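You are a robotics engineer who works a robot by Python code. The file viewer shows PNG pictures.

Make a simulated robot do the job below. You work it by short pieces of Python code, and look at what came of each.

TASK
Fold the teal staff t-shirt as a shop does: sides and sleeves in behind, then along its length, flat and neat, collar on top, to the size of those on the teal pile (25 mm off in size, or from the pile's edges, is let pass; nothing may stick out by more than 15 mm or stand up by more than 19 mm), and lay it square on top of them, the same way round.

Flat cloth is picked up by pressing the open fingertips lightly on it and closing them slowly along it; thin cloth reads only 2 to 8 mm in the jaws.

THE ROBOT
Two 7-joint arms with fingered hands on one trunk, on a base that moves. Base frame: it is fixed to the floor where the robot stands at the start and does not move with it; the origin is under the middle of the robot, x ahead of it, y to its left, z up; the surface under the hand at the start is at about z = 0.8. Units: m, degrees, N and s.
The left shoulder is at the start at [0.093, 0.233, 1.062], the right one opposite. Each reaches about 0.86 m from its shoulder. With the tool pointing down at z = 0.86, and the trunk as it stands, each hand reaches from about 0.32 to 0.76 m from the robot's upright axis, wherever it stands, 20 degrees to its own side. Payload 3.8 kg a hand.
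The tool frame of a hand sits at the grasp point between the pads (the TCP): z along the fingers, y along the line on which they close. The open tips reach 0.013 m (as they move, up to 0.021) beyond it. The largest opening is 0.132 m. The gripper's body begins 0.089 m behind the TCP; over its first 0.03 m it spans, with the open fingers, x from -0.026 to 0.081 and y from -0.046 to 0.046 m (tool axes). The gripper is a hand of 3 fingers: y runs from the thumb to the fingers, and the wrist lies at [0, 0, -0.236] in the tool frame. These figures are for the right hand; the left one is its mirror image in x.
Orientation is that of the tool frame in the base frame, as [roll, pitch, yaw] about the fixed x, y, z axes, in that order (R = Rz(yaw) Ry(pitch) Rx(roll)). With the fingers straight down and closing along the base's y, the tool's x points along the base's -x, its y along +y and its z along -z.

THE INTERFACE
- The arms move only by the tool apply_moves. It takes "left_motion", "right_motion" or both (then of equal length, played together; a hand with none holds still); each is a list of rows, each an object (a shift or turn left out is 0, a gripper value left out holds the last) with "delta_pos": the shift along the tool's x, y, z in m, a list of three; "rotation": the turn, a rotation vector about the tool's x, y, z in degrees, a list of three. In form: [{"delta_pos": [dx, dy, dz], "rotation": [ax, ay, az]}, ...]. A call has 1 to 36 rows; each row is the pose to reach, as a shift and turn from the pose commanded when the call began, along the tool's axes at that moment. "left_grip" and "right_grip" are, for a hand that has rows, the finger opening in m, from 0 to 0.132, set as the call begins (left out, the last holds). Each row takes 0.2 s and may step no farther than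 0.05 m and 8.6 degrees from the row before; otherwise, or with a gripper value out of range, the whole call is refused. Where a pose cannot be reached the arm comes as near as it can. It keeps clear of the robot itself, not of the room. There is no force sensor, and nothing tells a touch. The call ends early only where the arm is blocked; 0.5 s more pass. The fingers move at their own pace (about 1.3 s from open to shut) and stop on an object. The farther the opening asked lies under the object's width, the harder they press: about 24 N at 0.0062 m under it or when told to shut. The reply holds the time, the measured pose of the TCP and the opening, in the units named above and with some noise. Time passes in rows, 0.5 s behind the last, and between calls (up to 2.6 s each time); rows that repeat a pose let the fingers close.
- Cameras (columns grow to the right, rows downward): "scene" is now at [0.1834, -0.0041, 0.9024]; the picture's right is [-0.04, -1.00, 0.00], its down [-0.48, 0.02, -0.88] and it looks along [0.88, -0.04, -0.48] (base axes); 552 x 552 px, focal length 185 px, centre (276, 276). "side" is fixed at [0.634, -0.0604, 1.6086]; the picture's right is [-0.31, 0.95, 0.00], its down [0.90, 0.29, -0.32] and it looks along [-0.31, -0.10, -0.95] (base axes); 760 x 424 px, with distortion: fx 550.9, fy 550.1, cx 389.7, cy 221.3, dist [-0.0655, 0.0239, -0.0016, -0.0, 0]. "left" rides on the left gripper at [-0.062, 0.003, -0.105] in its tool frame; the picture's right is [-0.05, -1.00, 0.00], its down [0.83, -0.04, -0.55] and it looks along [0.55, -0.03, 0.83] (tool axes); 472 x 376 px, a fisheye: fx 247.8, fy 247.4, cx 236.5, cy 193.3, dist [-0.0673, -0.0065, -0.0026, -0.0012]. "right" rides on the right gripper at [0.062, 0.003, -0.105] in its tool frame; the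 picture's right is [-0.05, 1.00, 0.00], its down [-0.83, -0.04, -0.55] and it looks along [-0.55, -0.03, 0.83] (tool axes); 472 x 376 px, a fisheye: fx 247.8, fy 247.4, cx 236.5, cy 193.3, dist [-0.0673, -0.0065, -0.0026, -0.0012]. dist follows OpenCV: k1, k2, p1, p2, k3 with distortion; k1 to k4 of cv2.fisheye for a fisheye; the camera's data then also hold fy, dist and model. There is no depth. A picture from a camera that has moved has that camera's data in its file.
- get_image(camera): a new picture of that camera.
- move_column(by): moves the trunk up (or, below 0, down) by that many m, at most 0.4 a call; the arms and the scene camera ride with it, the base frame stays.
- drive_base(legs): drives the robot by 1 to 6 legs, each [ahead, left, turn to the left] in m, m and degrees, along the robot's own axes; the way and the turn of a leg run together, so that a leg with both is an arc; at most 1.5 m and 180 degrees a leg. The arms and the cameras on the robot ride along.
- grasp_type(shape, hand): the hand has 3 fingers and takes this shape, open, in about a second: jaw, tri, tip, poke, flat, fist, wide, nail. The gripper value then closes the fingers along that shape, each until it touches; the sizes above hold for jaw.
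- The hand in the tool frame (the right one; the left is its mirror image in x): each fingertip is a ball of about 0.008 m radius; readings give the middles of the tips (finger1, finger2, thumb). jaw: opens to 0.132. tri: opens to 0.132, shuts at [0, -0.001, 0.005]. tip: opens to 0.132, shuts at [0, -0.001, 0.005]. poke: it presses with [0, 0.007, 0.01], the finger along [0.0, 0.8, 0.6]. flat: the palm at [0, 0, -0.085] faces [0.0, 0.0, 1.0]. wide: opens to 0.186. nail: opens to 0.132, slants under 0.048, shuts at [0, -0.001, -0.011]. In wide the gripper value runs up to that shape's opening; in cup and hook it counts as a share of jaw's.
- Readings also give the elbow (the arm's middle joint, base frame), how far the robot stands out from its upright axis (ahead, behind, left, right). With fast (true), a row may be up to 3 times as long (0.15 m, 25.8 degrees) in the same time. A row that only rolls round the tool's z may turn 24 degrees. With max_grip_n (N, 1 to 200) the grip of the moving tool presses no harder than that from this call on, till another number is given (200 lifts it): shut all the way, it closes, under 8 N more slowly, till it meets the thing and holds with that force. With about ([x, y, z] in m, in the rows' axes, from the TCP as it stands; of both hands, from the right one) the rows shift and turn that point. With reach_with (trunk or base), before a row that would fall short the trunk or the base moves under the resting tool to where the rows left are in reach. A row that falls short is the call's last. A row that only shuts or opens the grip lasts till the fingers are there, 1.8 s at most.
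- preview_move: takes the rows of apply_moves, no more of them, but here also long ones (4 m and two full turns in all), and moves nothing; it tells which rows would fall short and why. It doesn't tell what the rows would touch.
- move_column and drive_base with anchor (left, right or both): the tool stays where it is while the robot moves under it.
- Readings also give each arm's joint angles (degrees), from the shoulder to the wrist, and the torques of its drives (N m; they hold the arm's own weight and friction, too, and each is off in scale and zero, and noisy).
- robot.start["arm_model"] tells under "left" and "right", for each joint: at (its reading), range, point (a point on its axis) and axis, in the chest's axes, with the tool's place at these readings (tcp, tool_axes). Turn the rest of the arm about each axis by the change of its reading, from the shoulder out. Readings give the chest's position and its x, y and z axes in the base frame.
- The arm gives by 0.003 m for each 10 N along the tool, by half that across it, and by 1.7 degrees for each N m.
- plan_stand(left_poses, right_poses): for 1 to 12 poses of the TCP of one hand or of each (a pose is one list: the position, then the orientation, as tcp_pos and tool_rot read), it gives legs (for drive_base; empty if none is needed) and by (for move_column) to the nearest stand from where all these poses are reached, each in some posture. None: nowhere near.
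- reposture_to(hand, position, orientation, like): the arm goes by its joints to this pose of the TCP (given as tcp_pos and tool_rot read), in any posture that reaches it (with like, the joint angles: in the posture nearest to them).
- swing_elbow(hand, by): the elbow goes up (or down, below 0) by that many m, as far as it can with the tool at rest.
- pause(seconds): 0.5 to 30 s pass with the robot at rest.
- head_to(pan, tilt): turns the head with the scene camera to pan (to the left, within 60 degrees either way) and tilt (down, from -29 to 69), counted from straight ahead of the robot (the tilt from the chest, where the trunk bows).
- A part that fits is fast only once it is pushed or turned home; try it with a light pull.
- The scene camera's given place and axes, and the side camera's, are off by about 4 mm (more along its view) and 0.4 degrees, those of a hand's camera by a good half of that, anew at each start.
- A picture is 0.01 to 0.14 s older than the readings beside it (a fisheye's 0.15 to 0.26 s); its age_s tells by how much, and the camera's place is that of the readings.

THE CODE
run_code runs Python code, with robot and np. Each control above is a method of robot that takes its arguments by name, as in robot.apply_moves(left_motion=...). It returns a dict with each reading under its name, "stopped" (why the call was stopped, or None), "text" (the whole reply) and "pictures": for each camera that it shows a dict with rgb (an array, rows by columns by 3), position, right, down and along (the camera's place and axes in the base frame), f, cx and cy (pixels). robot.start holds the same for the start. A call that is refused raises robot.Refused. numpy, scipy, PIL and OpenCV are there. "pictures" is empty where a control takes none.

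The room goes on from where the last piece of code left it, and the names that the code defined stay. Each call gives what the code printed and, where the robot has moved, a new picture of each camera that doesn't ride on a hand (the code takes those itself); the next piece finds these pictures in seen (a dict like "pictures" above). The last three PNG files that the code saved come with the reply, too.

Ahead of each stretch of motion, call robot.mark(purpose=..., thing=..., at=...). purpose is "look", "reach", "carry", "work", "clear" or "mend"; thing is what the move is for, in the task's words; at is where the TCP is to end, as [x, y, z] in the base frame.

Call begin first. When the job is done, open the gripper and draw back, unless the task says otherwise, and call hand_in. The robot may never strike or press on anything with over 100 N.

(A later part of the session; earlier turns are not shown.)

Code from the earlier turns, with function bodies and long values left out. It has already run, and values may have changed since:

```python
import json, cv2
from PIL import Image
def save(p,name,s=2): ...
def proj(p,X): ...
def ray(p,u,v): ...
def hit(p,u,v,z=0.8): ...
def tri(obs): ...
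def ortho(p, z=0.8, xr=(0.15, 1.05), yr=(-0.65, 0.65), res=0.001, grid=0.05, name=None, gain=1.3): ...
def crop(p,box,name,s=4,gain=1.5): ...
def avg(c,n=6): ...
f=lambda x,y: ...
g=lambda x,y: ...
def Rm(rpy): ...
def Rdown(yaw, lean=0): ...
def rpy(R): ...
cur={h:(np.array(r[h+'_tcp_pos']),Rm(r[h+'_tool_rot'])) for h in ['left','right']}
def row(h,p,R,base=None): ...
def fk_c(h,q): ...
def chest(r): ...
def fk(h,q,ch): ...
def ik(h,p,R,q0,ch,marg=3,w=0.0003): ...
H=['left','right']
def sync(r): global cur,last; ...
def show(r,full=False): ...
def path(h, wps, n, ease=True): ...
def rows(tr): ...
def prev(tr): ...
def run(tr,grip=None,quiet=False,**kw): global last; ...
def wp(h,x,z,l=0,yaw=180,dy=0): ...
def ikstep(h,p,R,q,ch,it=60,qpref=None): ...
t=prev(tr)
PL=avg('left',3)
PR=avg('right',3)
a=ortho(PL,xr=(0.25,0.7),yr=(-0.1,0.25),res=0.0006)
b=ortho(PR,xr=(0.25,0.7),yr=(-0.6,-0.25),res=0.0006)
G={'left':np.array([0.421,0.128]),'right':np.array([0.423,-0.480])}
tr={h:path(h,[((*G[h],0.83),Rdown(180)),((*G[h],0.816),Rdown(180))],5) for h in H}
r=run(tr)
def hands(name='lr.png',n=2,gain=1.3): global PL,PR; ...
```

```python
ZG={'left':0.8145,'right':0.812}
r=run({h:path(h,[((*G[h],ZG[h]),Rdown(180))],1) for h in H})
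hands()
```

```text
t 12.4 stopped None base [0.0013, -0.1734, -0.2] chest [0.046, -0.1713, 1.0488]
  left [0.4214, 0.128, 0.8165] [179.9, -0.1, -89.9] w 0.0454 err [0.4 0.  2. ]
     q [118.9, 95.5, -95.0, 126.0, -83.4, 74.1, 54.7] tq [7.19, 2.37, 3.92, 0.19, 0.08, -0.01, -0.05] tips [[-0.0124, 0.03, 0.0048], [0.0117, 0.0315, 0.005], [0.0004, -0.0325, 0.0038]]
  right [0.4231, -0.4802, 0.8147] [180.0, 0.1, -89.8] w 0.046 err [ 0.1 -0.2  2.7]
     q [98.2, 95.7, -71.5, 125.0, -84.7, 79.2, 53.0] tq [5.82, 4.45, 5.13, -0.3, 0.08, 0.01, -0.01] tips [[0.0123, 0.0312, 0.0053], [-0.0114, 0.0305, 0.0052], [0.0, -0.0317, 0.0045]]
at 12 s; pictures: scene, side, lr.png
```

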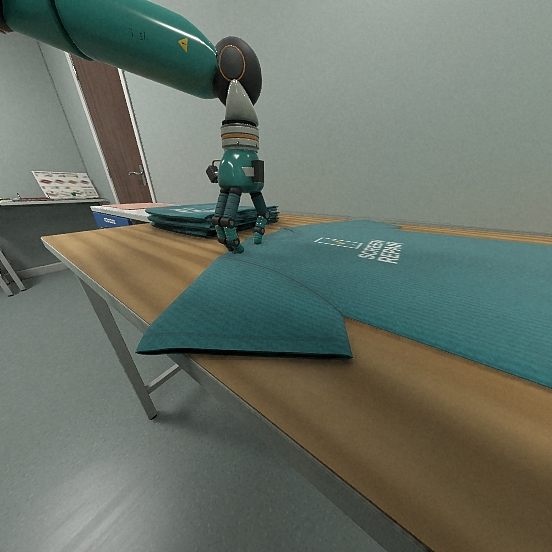

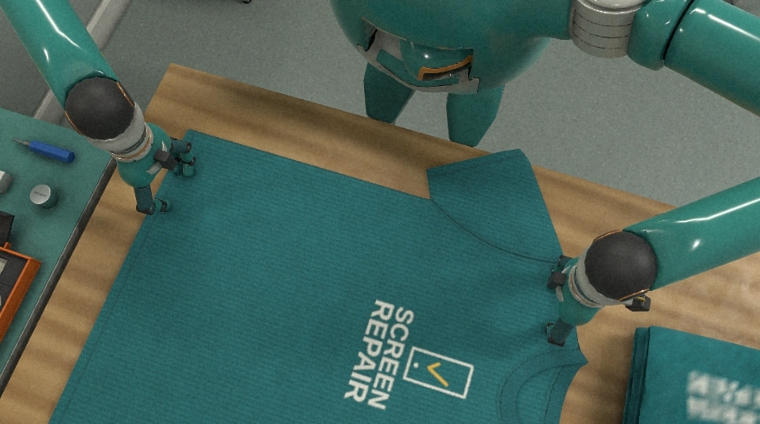

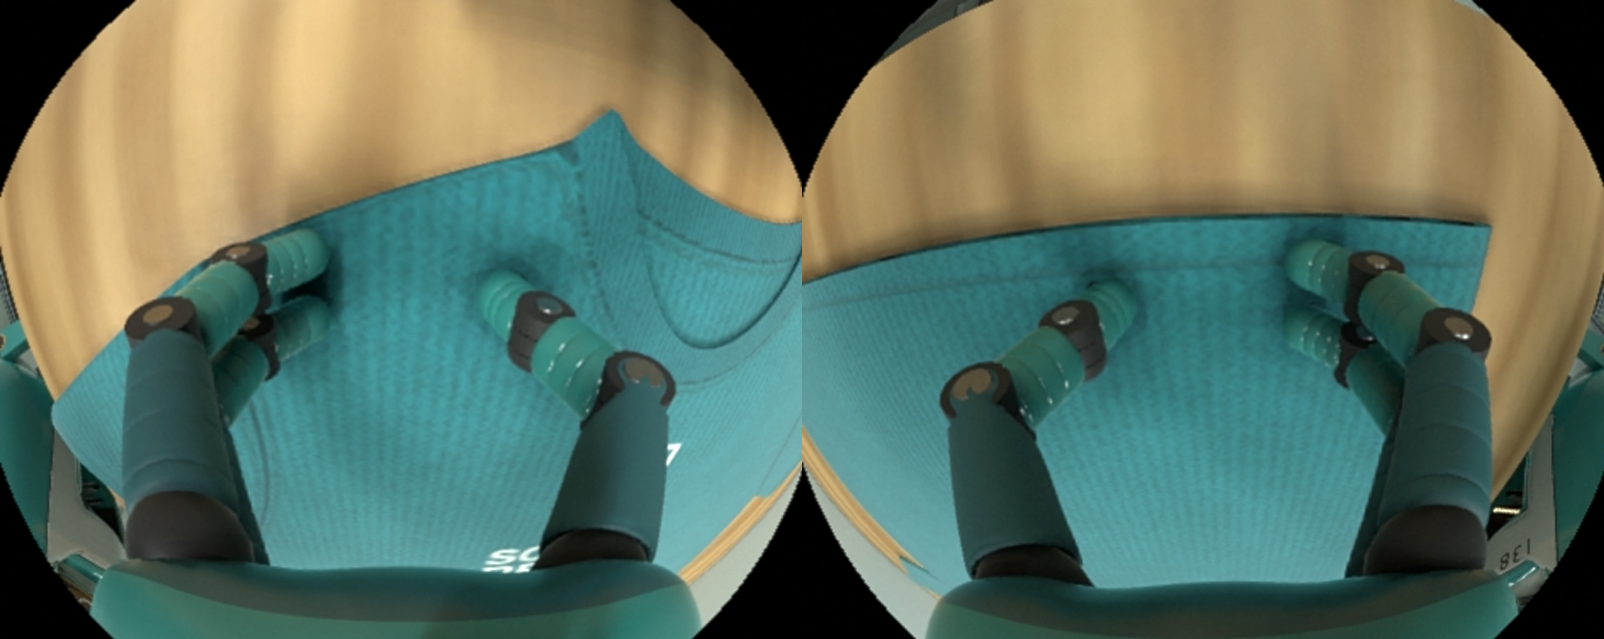

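```python
robot.mark(purpose="work",thing="pinch the t-shirt on its near fold line",at=[0.423,-0.480,0.813])
r=run({h:[cur[h]] for h in H},grip=0.0,max_grip_n=7.5)
hands()
```

```text
t 13.1 stopped None base [0.0013, -0.1734, -0.2] chest [0.046, -0.1713, 1.0487]
  left [0.4216, 0.1276, 0.8165] [180.0, -0.1, -89.9] w 0.0321 err [ 0.6 -0.4  2. ]
     q [118.9, 95.5, -95.0, 126.1, -83.4, 74.0, 54.8] tq [7.31, 3.04, 3.6, 0.24, 0.0, 0.16, -0.05] tips [[-0.0131, 0.0238, 0.0048], [0.0125, 0.0238, 0.0052], [0.0003, -0.0264, 0.0038]]
  right [0.4226, -0.4801, 0.8149] [179.8, 0.1, -89.8] w 0.0318 err [-0.4 -0.1  2.9]
     q [98.2, 95.6, -71.5, 125.0, -84.5, 79.3, 53.0] tq [5.64, 4.53, 5.08, -0.89, -0.35, -0.2, 0.01] tips [[0.012, 0.0258, 0.0045], [-0.0123, 0.0256, 0.0057], [0.0003, -0.024, 0.0045]]
at 13 s; pictures: scene, side, lr.png
```

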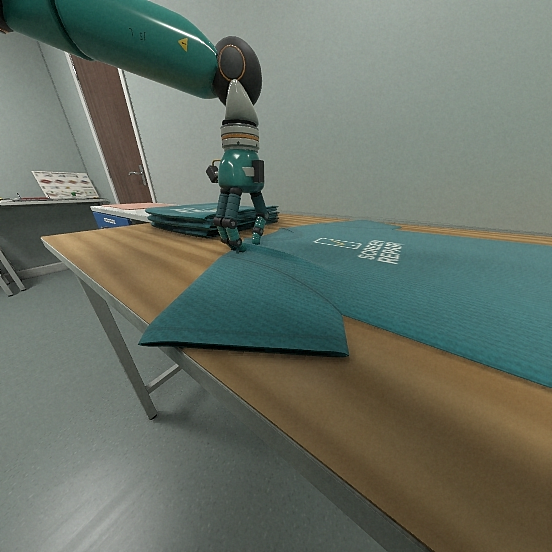

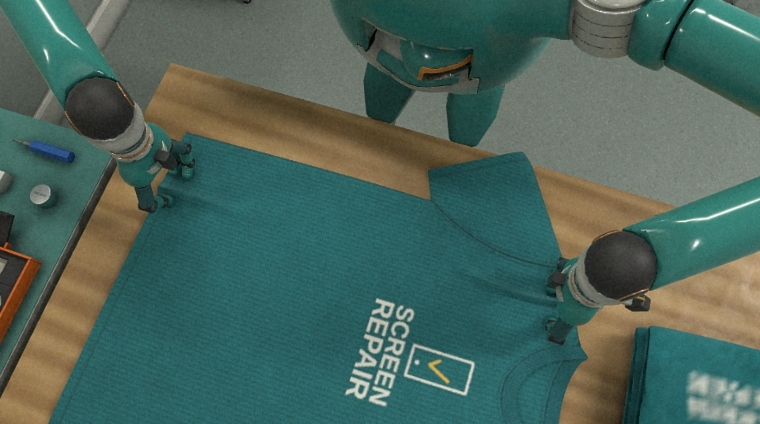

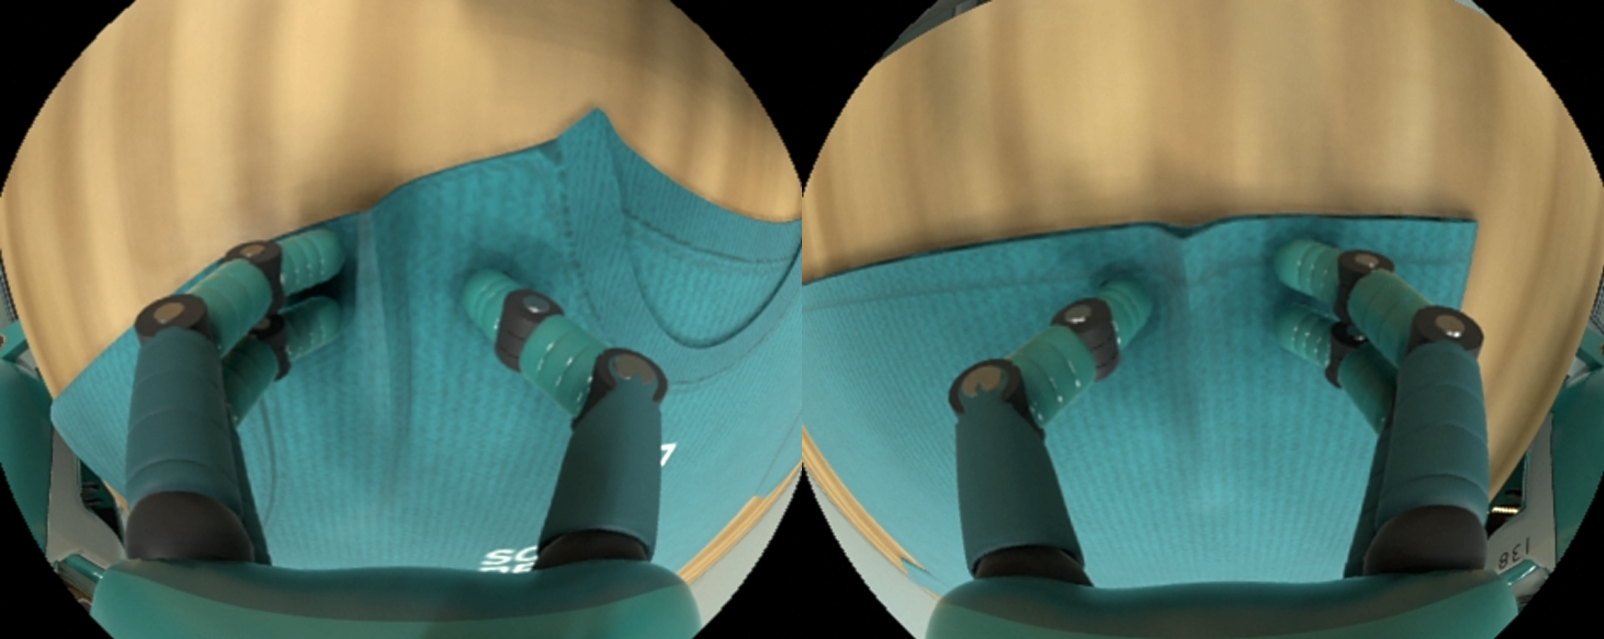

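```python
r=run({h:[cur[h]]*3 for h in H},grip=0.0)
hands()
```

```text
t 16.2 stopped None base [0.0013, -0.1734, -0.2] chest [0.0457, -0.1713, 1.0488]
  left [0.4208, 0.1277, 0.8172] [180.0, -0.1, -89.9] w 0.0 err [-0.2 -0.3  2.7]
     q [119.0, 95.6, -94.9, 126.1, -83.3, 74.1, 54.8] tq [6.92, 2.65, 3.37, -0.43, -0.33, 0.13, -0.07] tips [[-0.0116, 0.0046, 0.0054], [0.0123, 0.0081, 0.0067], [-0.0002, -0.0117, 0.0057]]
  right [0.4227, -0.4798, 0.8153] [-179.9, 0.1, -89.7] w 0.0 err [-0.3  0.2  3.3]
     q [98.2, 95.7, -71.5, 125.2, -84.7, 79.2, 53.1] tq [5.52, 4.93, 4.75, -0.87, -0.25, 0.07, -0.02] tips [[0.0116, 0.0068, 0.0062], [-0.0121, 0.006, 0.0053], [0.0002, -0.01, 0.0039]]
at 16 s; pictures: scene, side, lr.png
```

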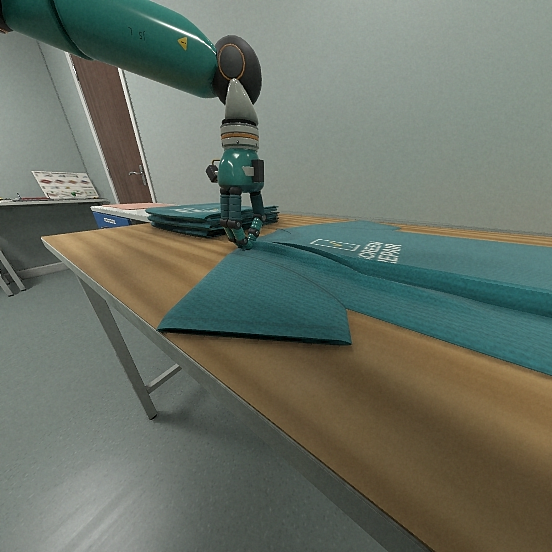

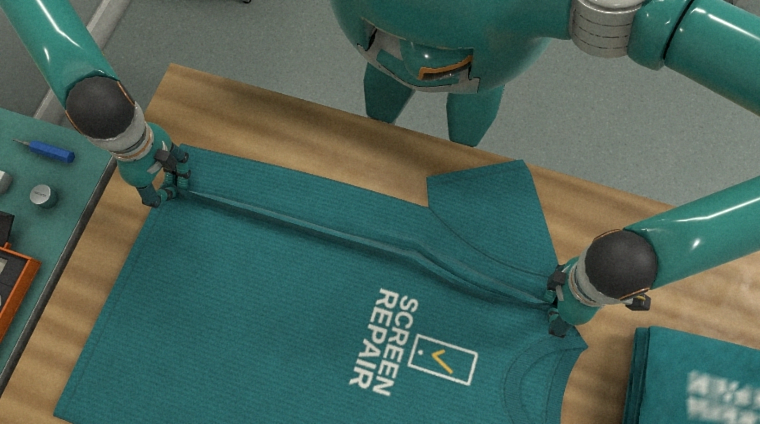

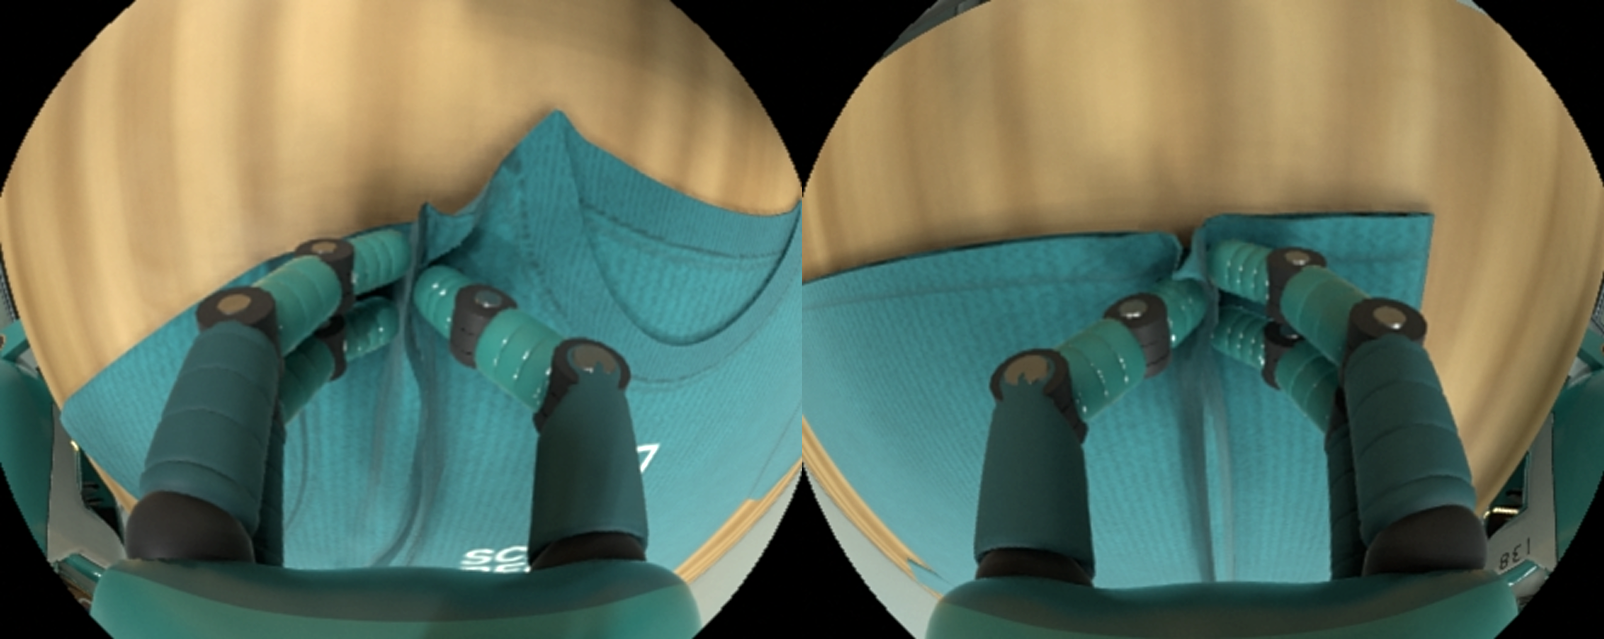

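```python
robot.mark(purpose="work",thing="fold the near side and sleeve of the t-shirt in behind",at=[0.40,-0.484,0.822])
SG={'left':1,'right':-1}
def wp(h,dx,z,l=0,out=0): return (np.array([G[h][0]+dx,G[h][1]+SG[h]*out,z]),Rdown(180,-l))
tr={h:[cur[h]]+path(h,[wp(h,0.005,0.83,0,0.001),wp(h,0.03,0.885,0,0.003)],6) for h in H}
r=run(tr,grip=0.0,max_grip_n=200)
hands()
```

```text
t 18.1 stopped None base [0.0013, -0.1734, -0.2] chest [0.0464, -0.1715, 1.049]
  left [0.4513, 0.1308, 0.8854] [179.9, 0.0, -89.9] w 0.0 err [ 0.3 -0.2  0.4]
     q [124.8, 94.3, -89.6, 118.2, -75.4, 84.0, 49.7] tq [9.16, 2.34, 4.81, -0.83, -0.17, 0.26, -0.04] tips [[-0.0116, 0.0046, 0.0054], [0.013, 0.0073, 0.0055], [-0.0002, -0.0117, 0.0057]]
  right [0.4535, -0.483, 0.8848] [180.0, 0.1, -89.7] w 0.0 err [ 0.5  0.  -0.2]
     q [107.0, 94.0, -68.8, 117.0, -77.4, 89.0, 48.7] tq [8.7, 4.48, 8.1, -1.06, -0.14, 0.48, 0.03] tips [[0.0124, 0.0053, 0.0054], [-0.012, 0.0052, 0.005], [0.0, -0.007, 0.0036]]
at 18 s; pictures: scene, side, lr.png
```

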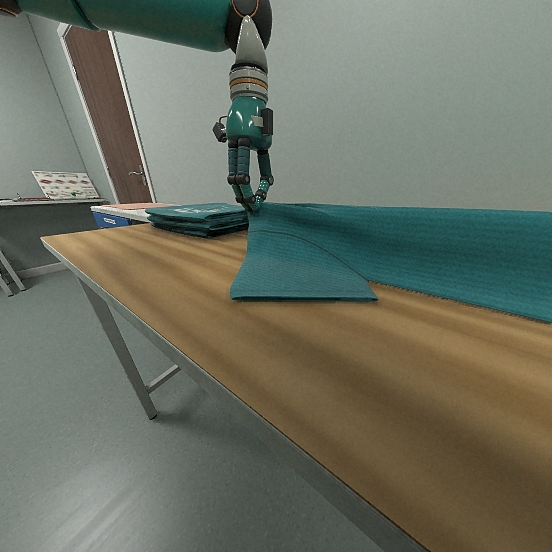

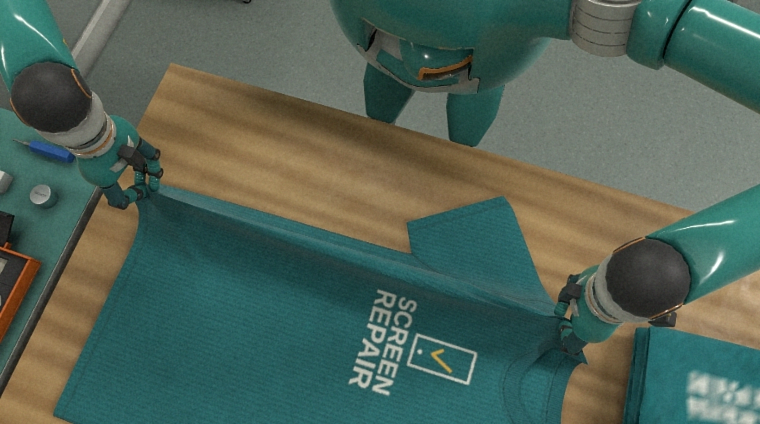

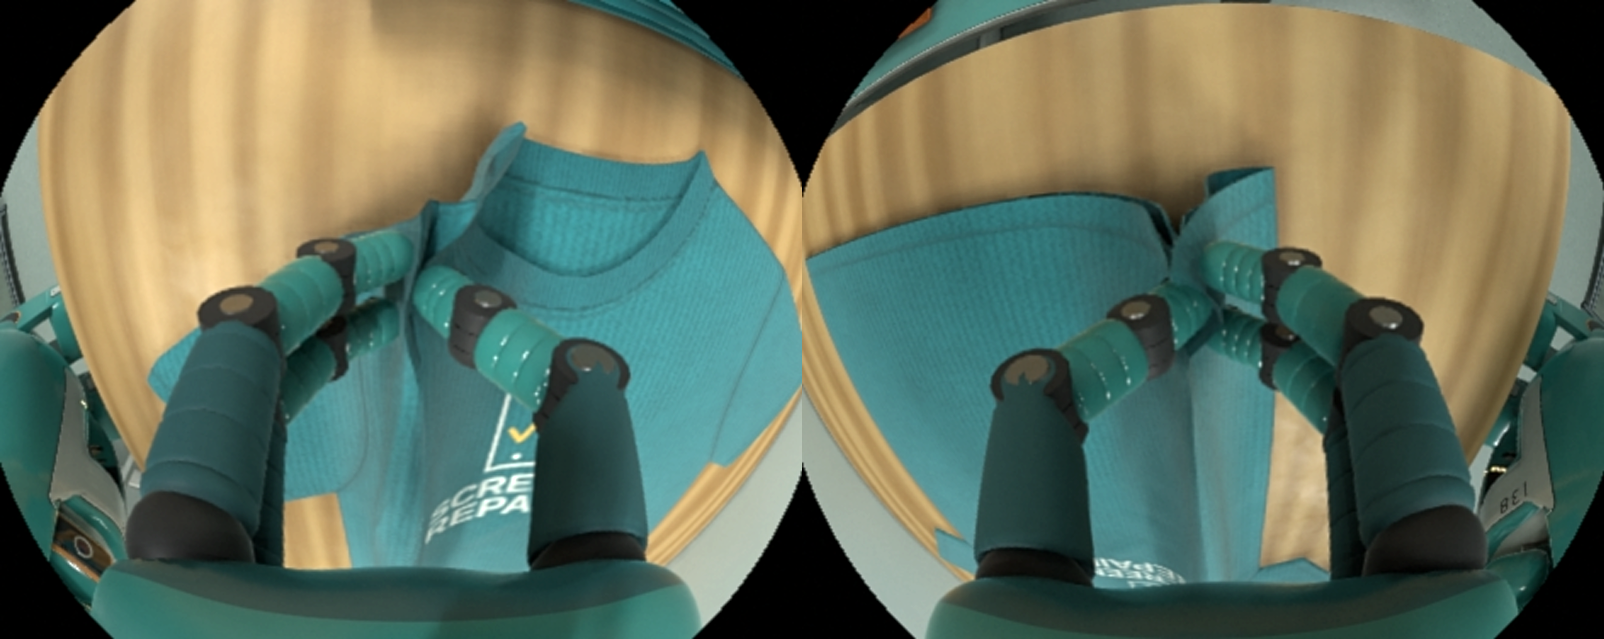

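```python
tr={h:path(h,[wp(h,0.195,1.05,12,0.004)],14) for h in H}
t=prev(tr)
if 'every row' in t:
    r=run(tr); hands()
    crop(avg('scene',3),(200,40,552,330),'a.png',3.5,1.5)
```

```text
every row is in reach
t 22.0 stopped None base [0.0013, -0.1734, -0.2] chest [0.0464, -0.1715, 1.0489]
  left [0.6162, 0.1328, 1.0507] [-167.8, 0.2, -90.1] w 0.0 err [0.2 0.8 0.7]
     q [137.5, 74.7, -84.1, 75.4, -77.8, 96.3, 31.3] tq [13.19, 2.8, 4.89, -0.91, -0.38, 0.06, -0.07] tips [[-0.0116, 0.0046, 0.0054], [0.013, 0.0073, 0.0055], [-0.0002, -0.0117, 0.0057]]
  right [0.6176, -0.4839, 1.0498] [-168.3, 0.1, -90.1] w 0.0 err [-0.4  0.1 -0.2]
     q [126.8, 72.9, -66.4, 73.6, -85.8, 103.5, 30.8] tq [12.1, 3.75, 7.49, -0.84, -0.33, 0.11, -0.03] tips [[0.0124, 0.0053, 0.0054], [-0.0121, 0.0039, 0.0047], [0.0, -0.007, 0.0036]]
at 22 s; pictures: scene, side, lr.png, a.png
```

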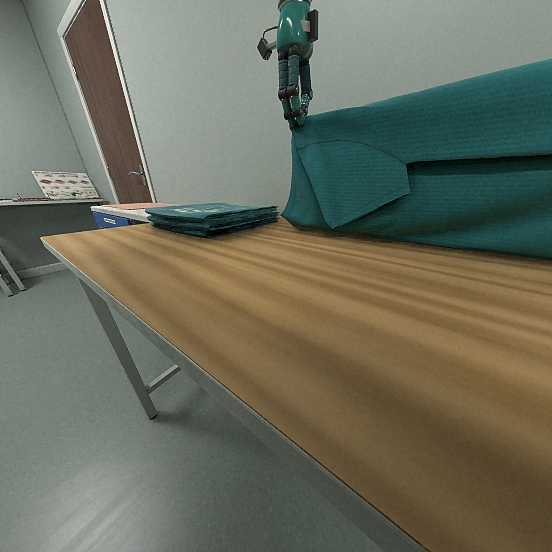

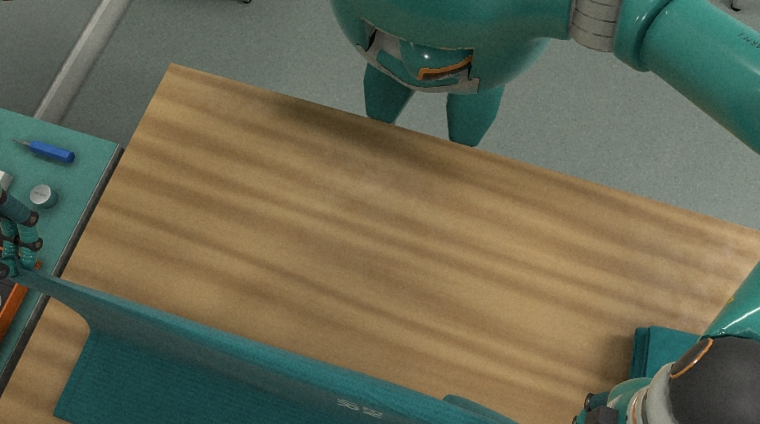

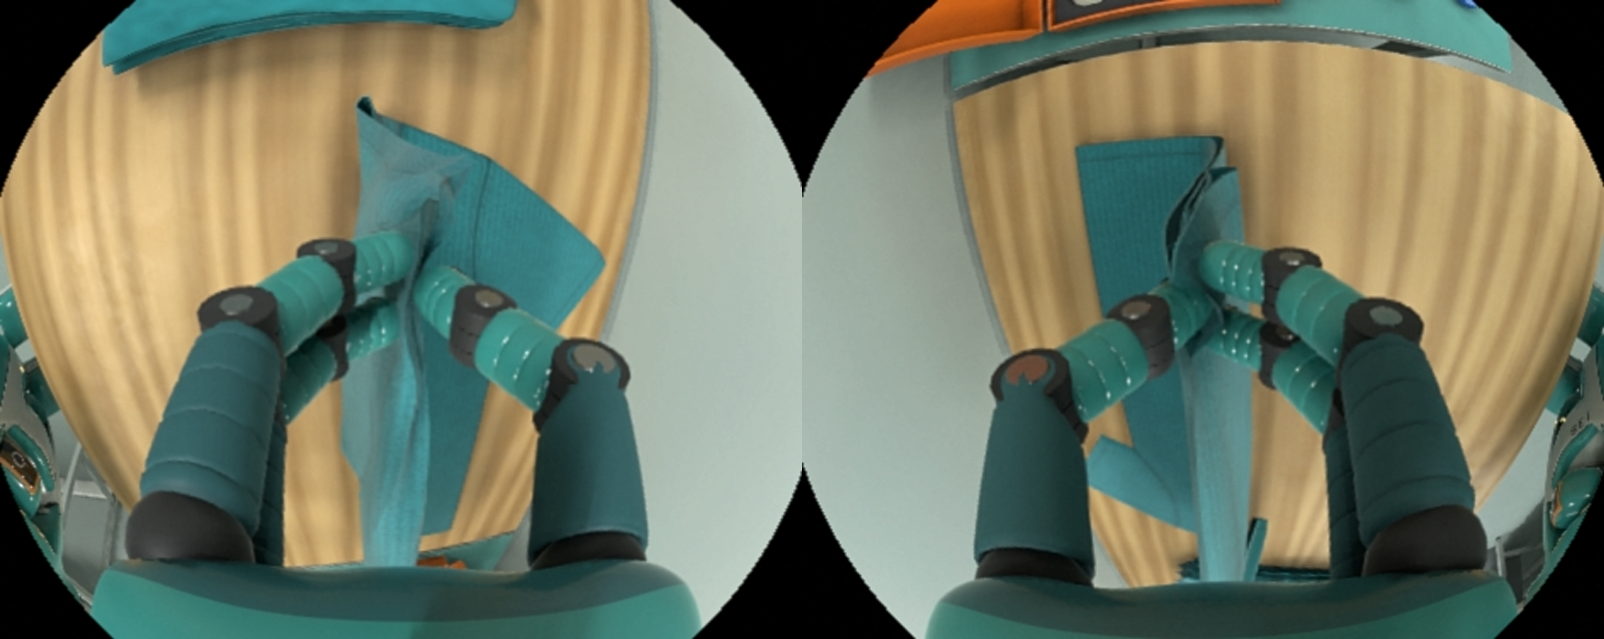

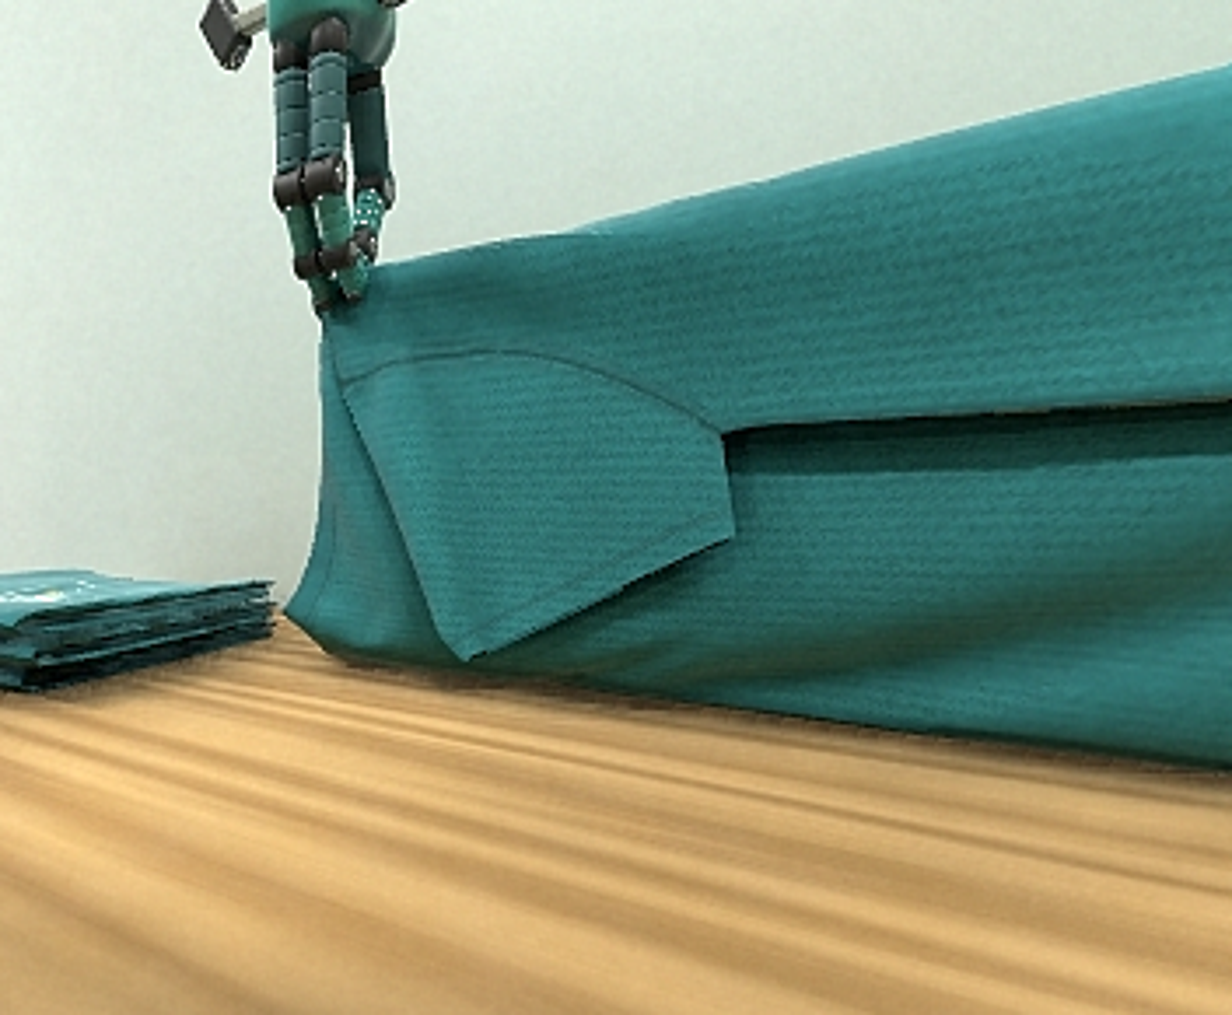

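```python
def vortho(p,x,yr=(-0.55,0.3),zr=(0.76,1.12),res=0.0007,name=None,gain=1.6):
    zs=np.arange(zr[1],zr[0],-res); ys=np.arange(yr[1],yr[0],-res)
    Z,Yy=np.meshgrid(zs,ys,indexing='ij'); X=np.stack([np.full(Z.shape,x),Yy,Z],-1)
    u,v=proj(p,X); im=np.clip(cv2.remap(p['rgb'],u.astype(np.float32),v.astype(np.float32),cv2.INTER_CUBIC)*gain,0,255).astype(np.uint8)
    ov=im.copy()
    for z in np.arange(np.ceil(zr[0]/0.05)*0.05,zr[1],0.05):
        k=int(round((zr[1]-z)/res)); cv2.line(ov,(0,k),(im.shape[1],k),(255,255,255),1); cv2.putText(im,'%.2f'%z,(2,k-2),0,0.45,(255,0,0),1)
    for y in np.arange(np.ceil(yr[0]/0.05)*0.05,yr[1],0.05):
        k=int(round((yr[1]-y)/res)); cv2.line(ov,(k,0),(k,im.shape[0]),(255,255,255),1); cv2.putText(im,'%.2f'%y,(k-15,12),0,0.45,(255,0,0),1)
    im=cv2.addWeighted(im,0.75,ov,0.25,0)
    if name: Image.fromarray(im).save(name)
    return im
S=avg('scene',3)
vortho(S,0.605,name='a.png')
crop(PR,(120,60,330,340),'b.png',4,1.6)
ortho(PL,z=0.847,xr=(0.35,0.85),yr=(0.1,0.45),res=0.0006,name='c.png');
```

```text
at 22 s; pictures: a.png, b.png, c.png
```

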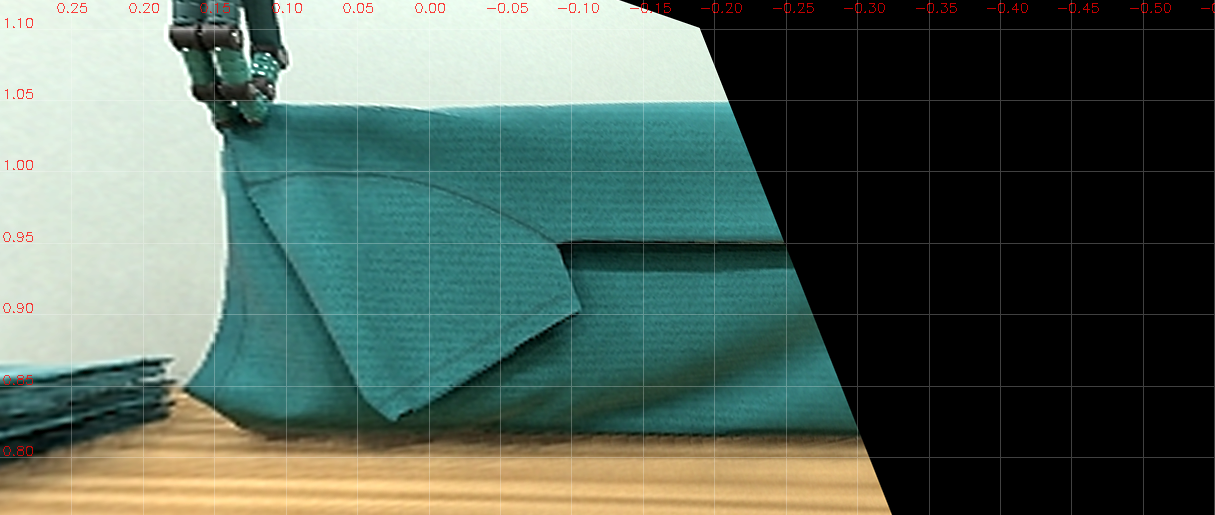

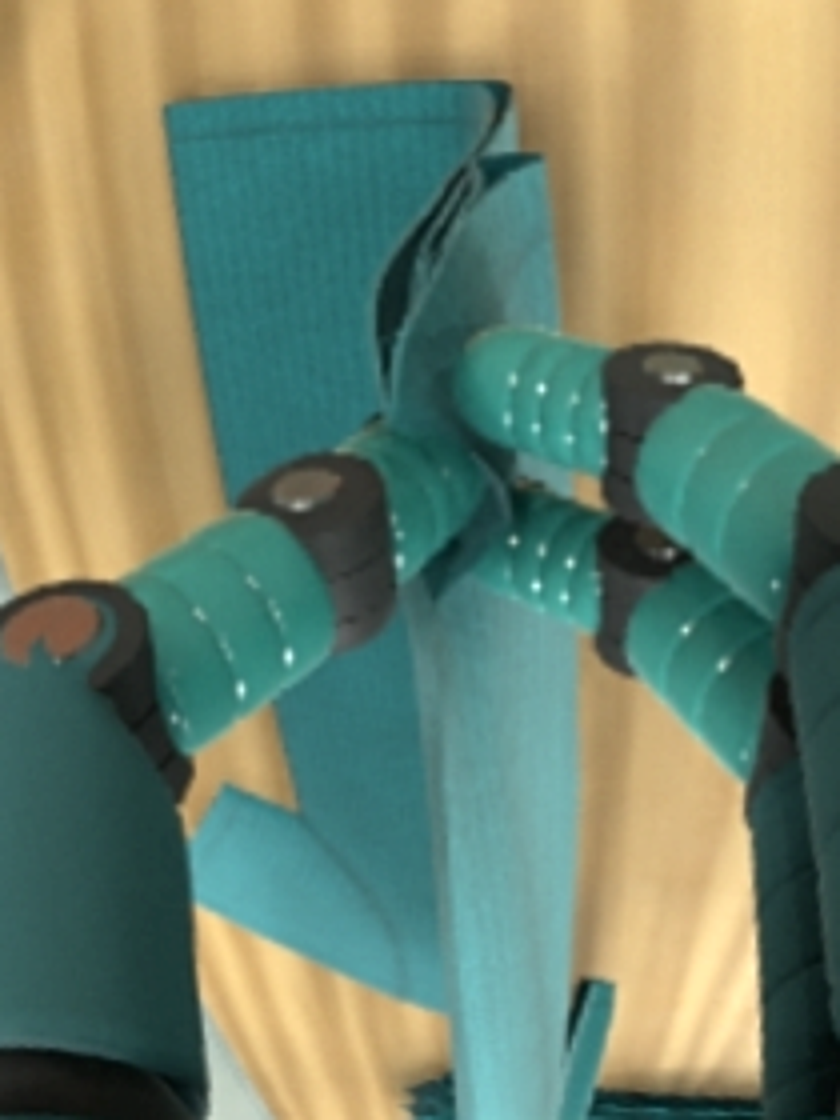

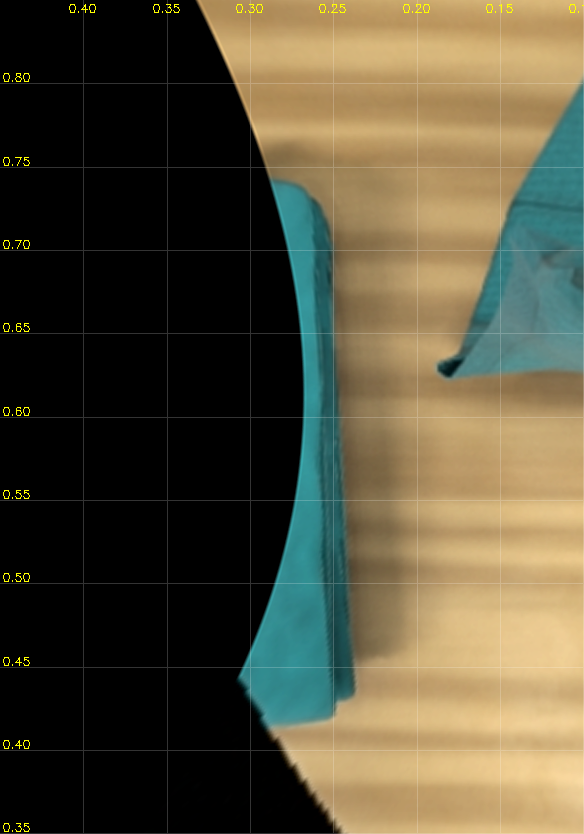

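```python
def W(h,x,z,l=0,out=0.004): return wp(h,x-0.422,z,l,out)
for xe,le in [(0.385,8),(0.375,4),(0.39,10)]:
    tr={h:path(h,[W(h,0.60,1.028,12),W(h,0.495,0.915,15),W(h,xe+0.02,0.838,le+3),W(h,xe,0.826,le)],22) for h in H}
    t2={h:tr[h]+[W(h,xe,0.87,le),W(h,0.45,0.87),W(h,0.55,0.87),W(h,0.66,0.83)] for h in H}
    print(xe,le);prev(t2)
```

```text
0.385 8
every row is in reach
0.375 4
every row is in reach
0.39 10
every row is in reach
at 22 s; pictures: scene, side
```

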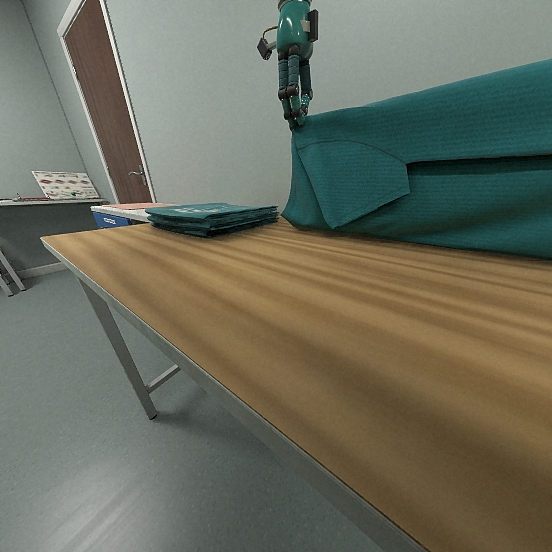

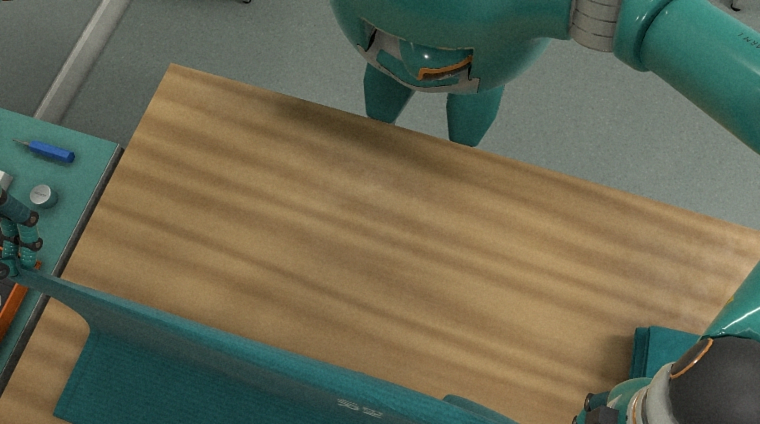

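```python
tr={h:path(h,[W(h,0.60,1.028,12),W(h,0.49,0.915,14)],12) for h in H}
r=run(tr); hands()
crop(avg('scene',3),(200,100,552,350),'a.png',3.5,1.6)
```

```text
t 25.2 stopped None base [0.0012, -0.1734, -0.2] chest [0.0461, -0.1715, 1.0489]
  left [0.4888, 0.1331, 0.9155] [-165.7, -0.1, -89.9] w 0.0 err [-0.2  1.1  0.5]
     q [124.6, 97.5, -84.7, 121.5, -84.4, 78.8, 52.3] tq [8.16, 2.94, 4.84, -1.0, -0.32, 0.17, -0.05] tips [[-0.0116, 0.0046, 0.0054], [0.013, 0.0073, 0.0055], [-0.0002, -0.0117, 0.0057]]
  right [0.491, -0.4838, 0.9142] [-165.9, 0.1, -89.7] w 0.0 err [ 0.   0.2 -0.8]
     q [107.1, 96.9, -65.0, 120.1, -85.2, 82.7, 50.4] tq [7.61, 4.57, 7.8, -1.66, -0.3, 0.22, -0.03] tips [[0.0124, 0.0053, 0.0054], [-0.0121, 0.0039, 0.0047], [0.0, -0.007, 0.0036]]
at 26 s; pictures: scene, side, lr.png, a.png
```

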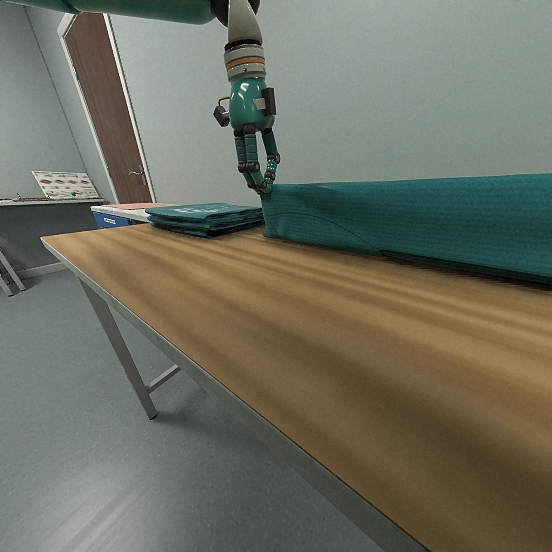

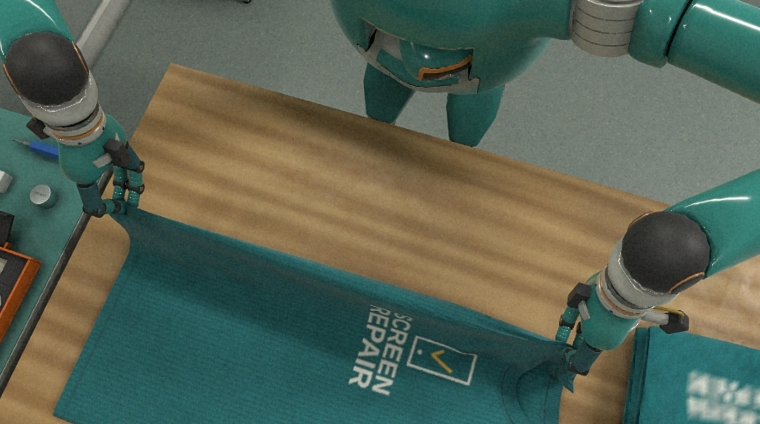

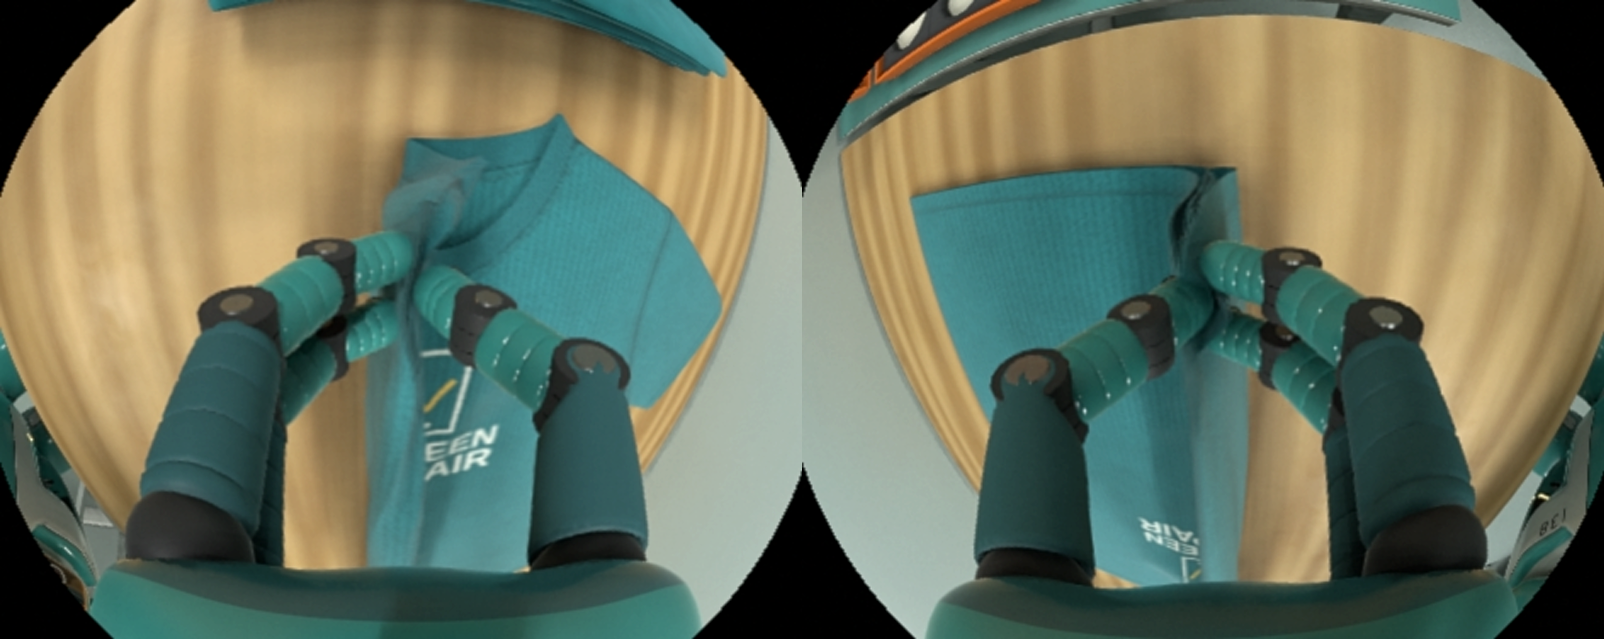

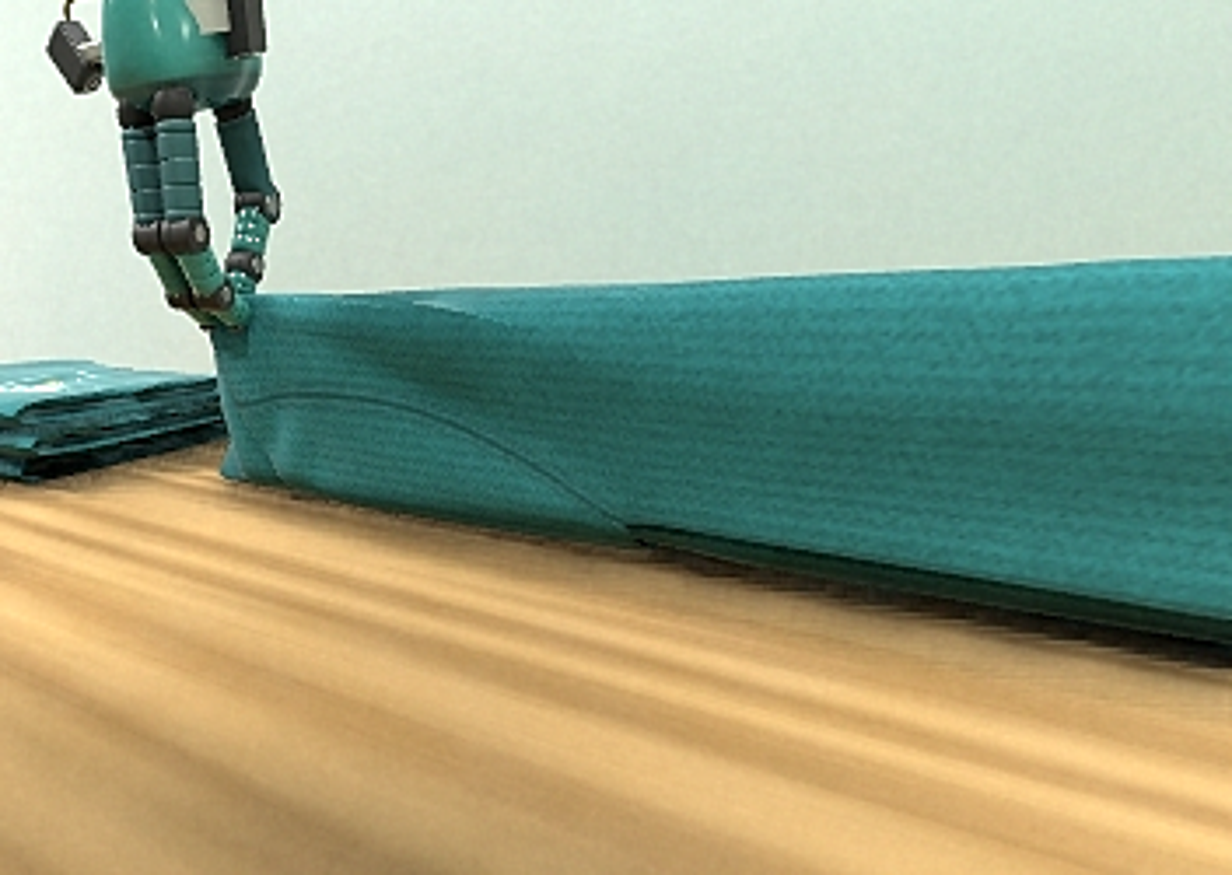

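```python
tr={h:path(h,[W(h,0.455,0.885,13),W(h,0.405,0.842,9),W(h,0.378,0.825,5)],11) for h in H}
t=prev(tr)
if 'every row' in t:
    r=run(tr); hands()
    crop(avg('scene',3),(200,150,552,400),'a.png',3.5,1.6)
    ortho(avg('side',2),xr=(0.2,0.85),yr=(-0.6,0.35),res=0.0008,name='o1.png');
```

```text
every row is in reach
t 28.2 stopped None base [0.0013, -0.1734, -0.2] chest [0.0463, -0.1714, 1.0489]
  left [0.3775, 0.1329, 0.825] [-174.7, -0.2, -89.8] w 0.0 err [0.5 0.9 0. ]
     q [113.6, 105.3, -88.5, 139.5, -89.1, 72.3, 60.1] tq [6.52, 3.72, 3.94, -0.41, 0.0, 0.45, -0.11] tips [[-0.0116, 0.0046, 0.0054], [0.013, 0.0073, 0.0055], [-0.0002, -0.0117, 0.0057]]
  right [0.3786, -0.484, 0.8244] [-174.8, -0.2, -89.7] w 0.0 err [-0.4  0.  -0.6]
     q [95.4, 105.6, -69.0, 138.4, -88.1, 74.0, 58.0] tq [5.02, 6.06, 6.25, -0.9, -0.12, 0.39, -0.03] tips [[0.0124, 0.0053, 0.0054], [-0.0121, 0.0039, 0.0047], [0.0, -0.007, 0.0036]]
at 29 s; pictures: scene, side, lr.png, a.png, o1.png
```

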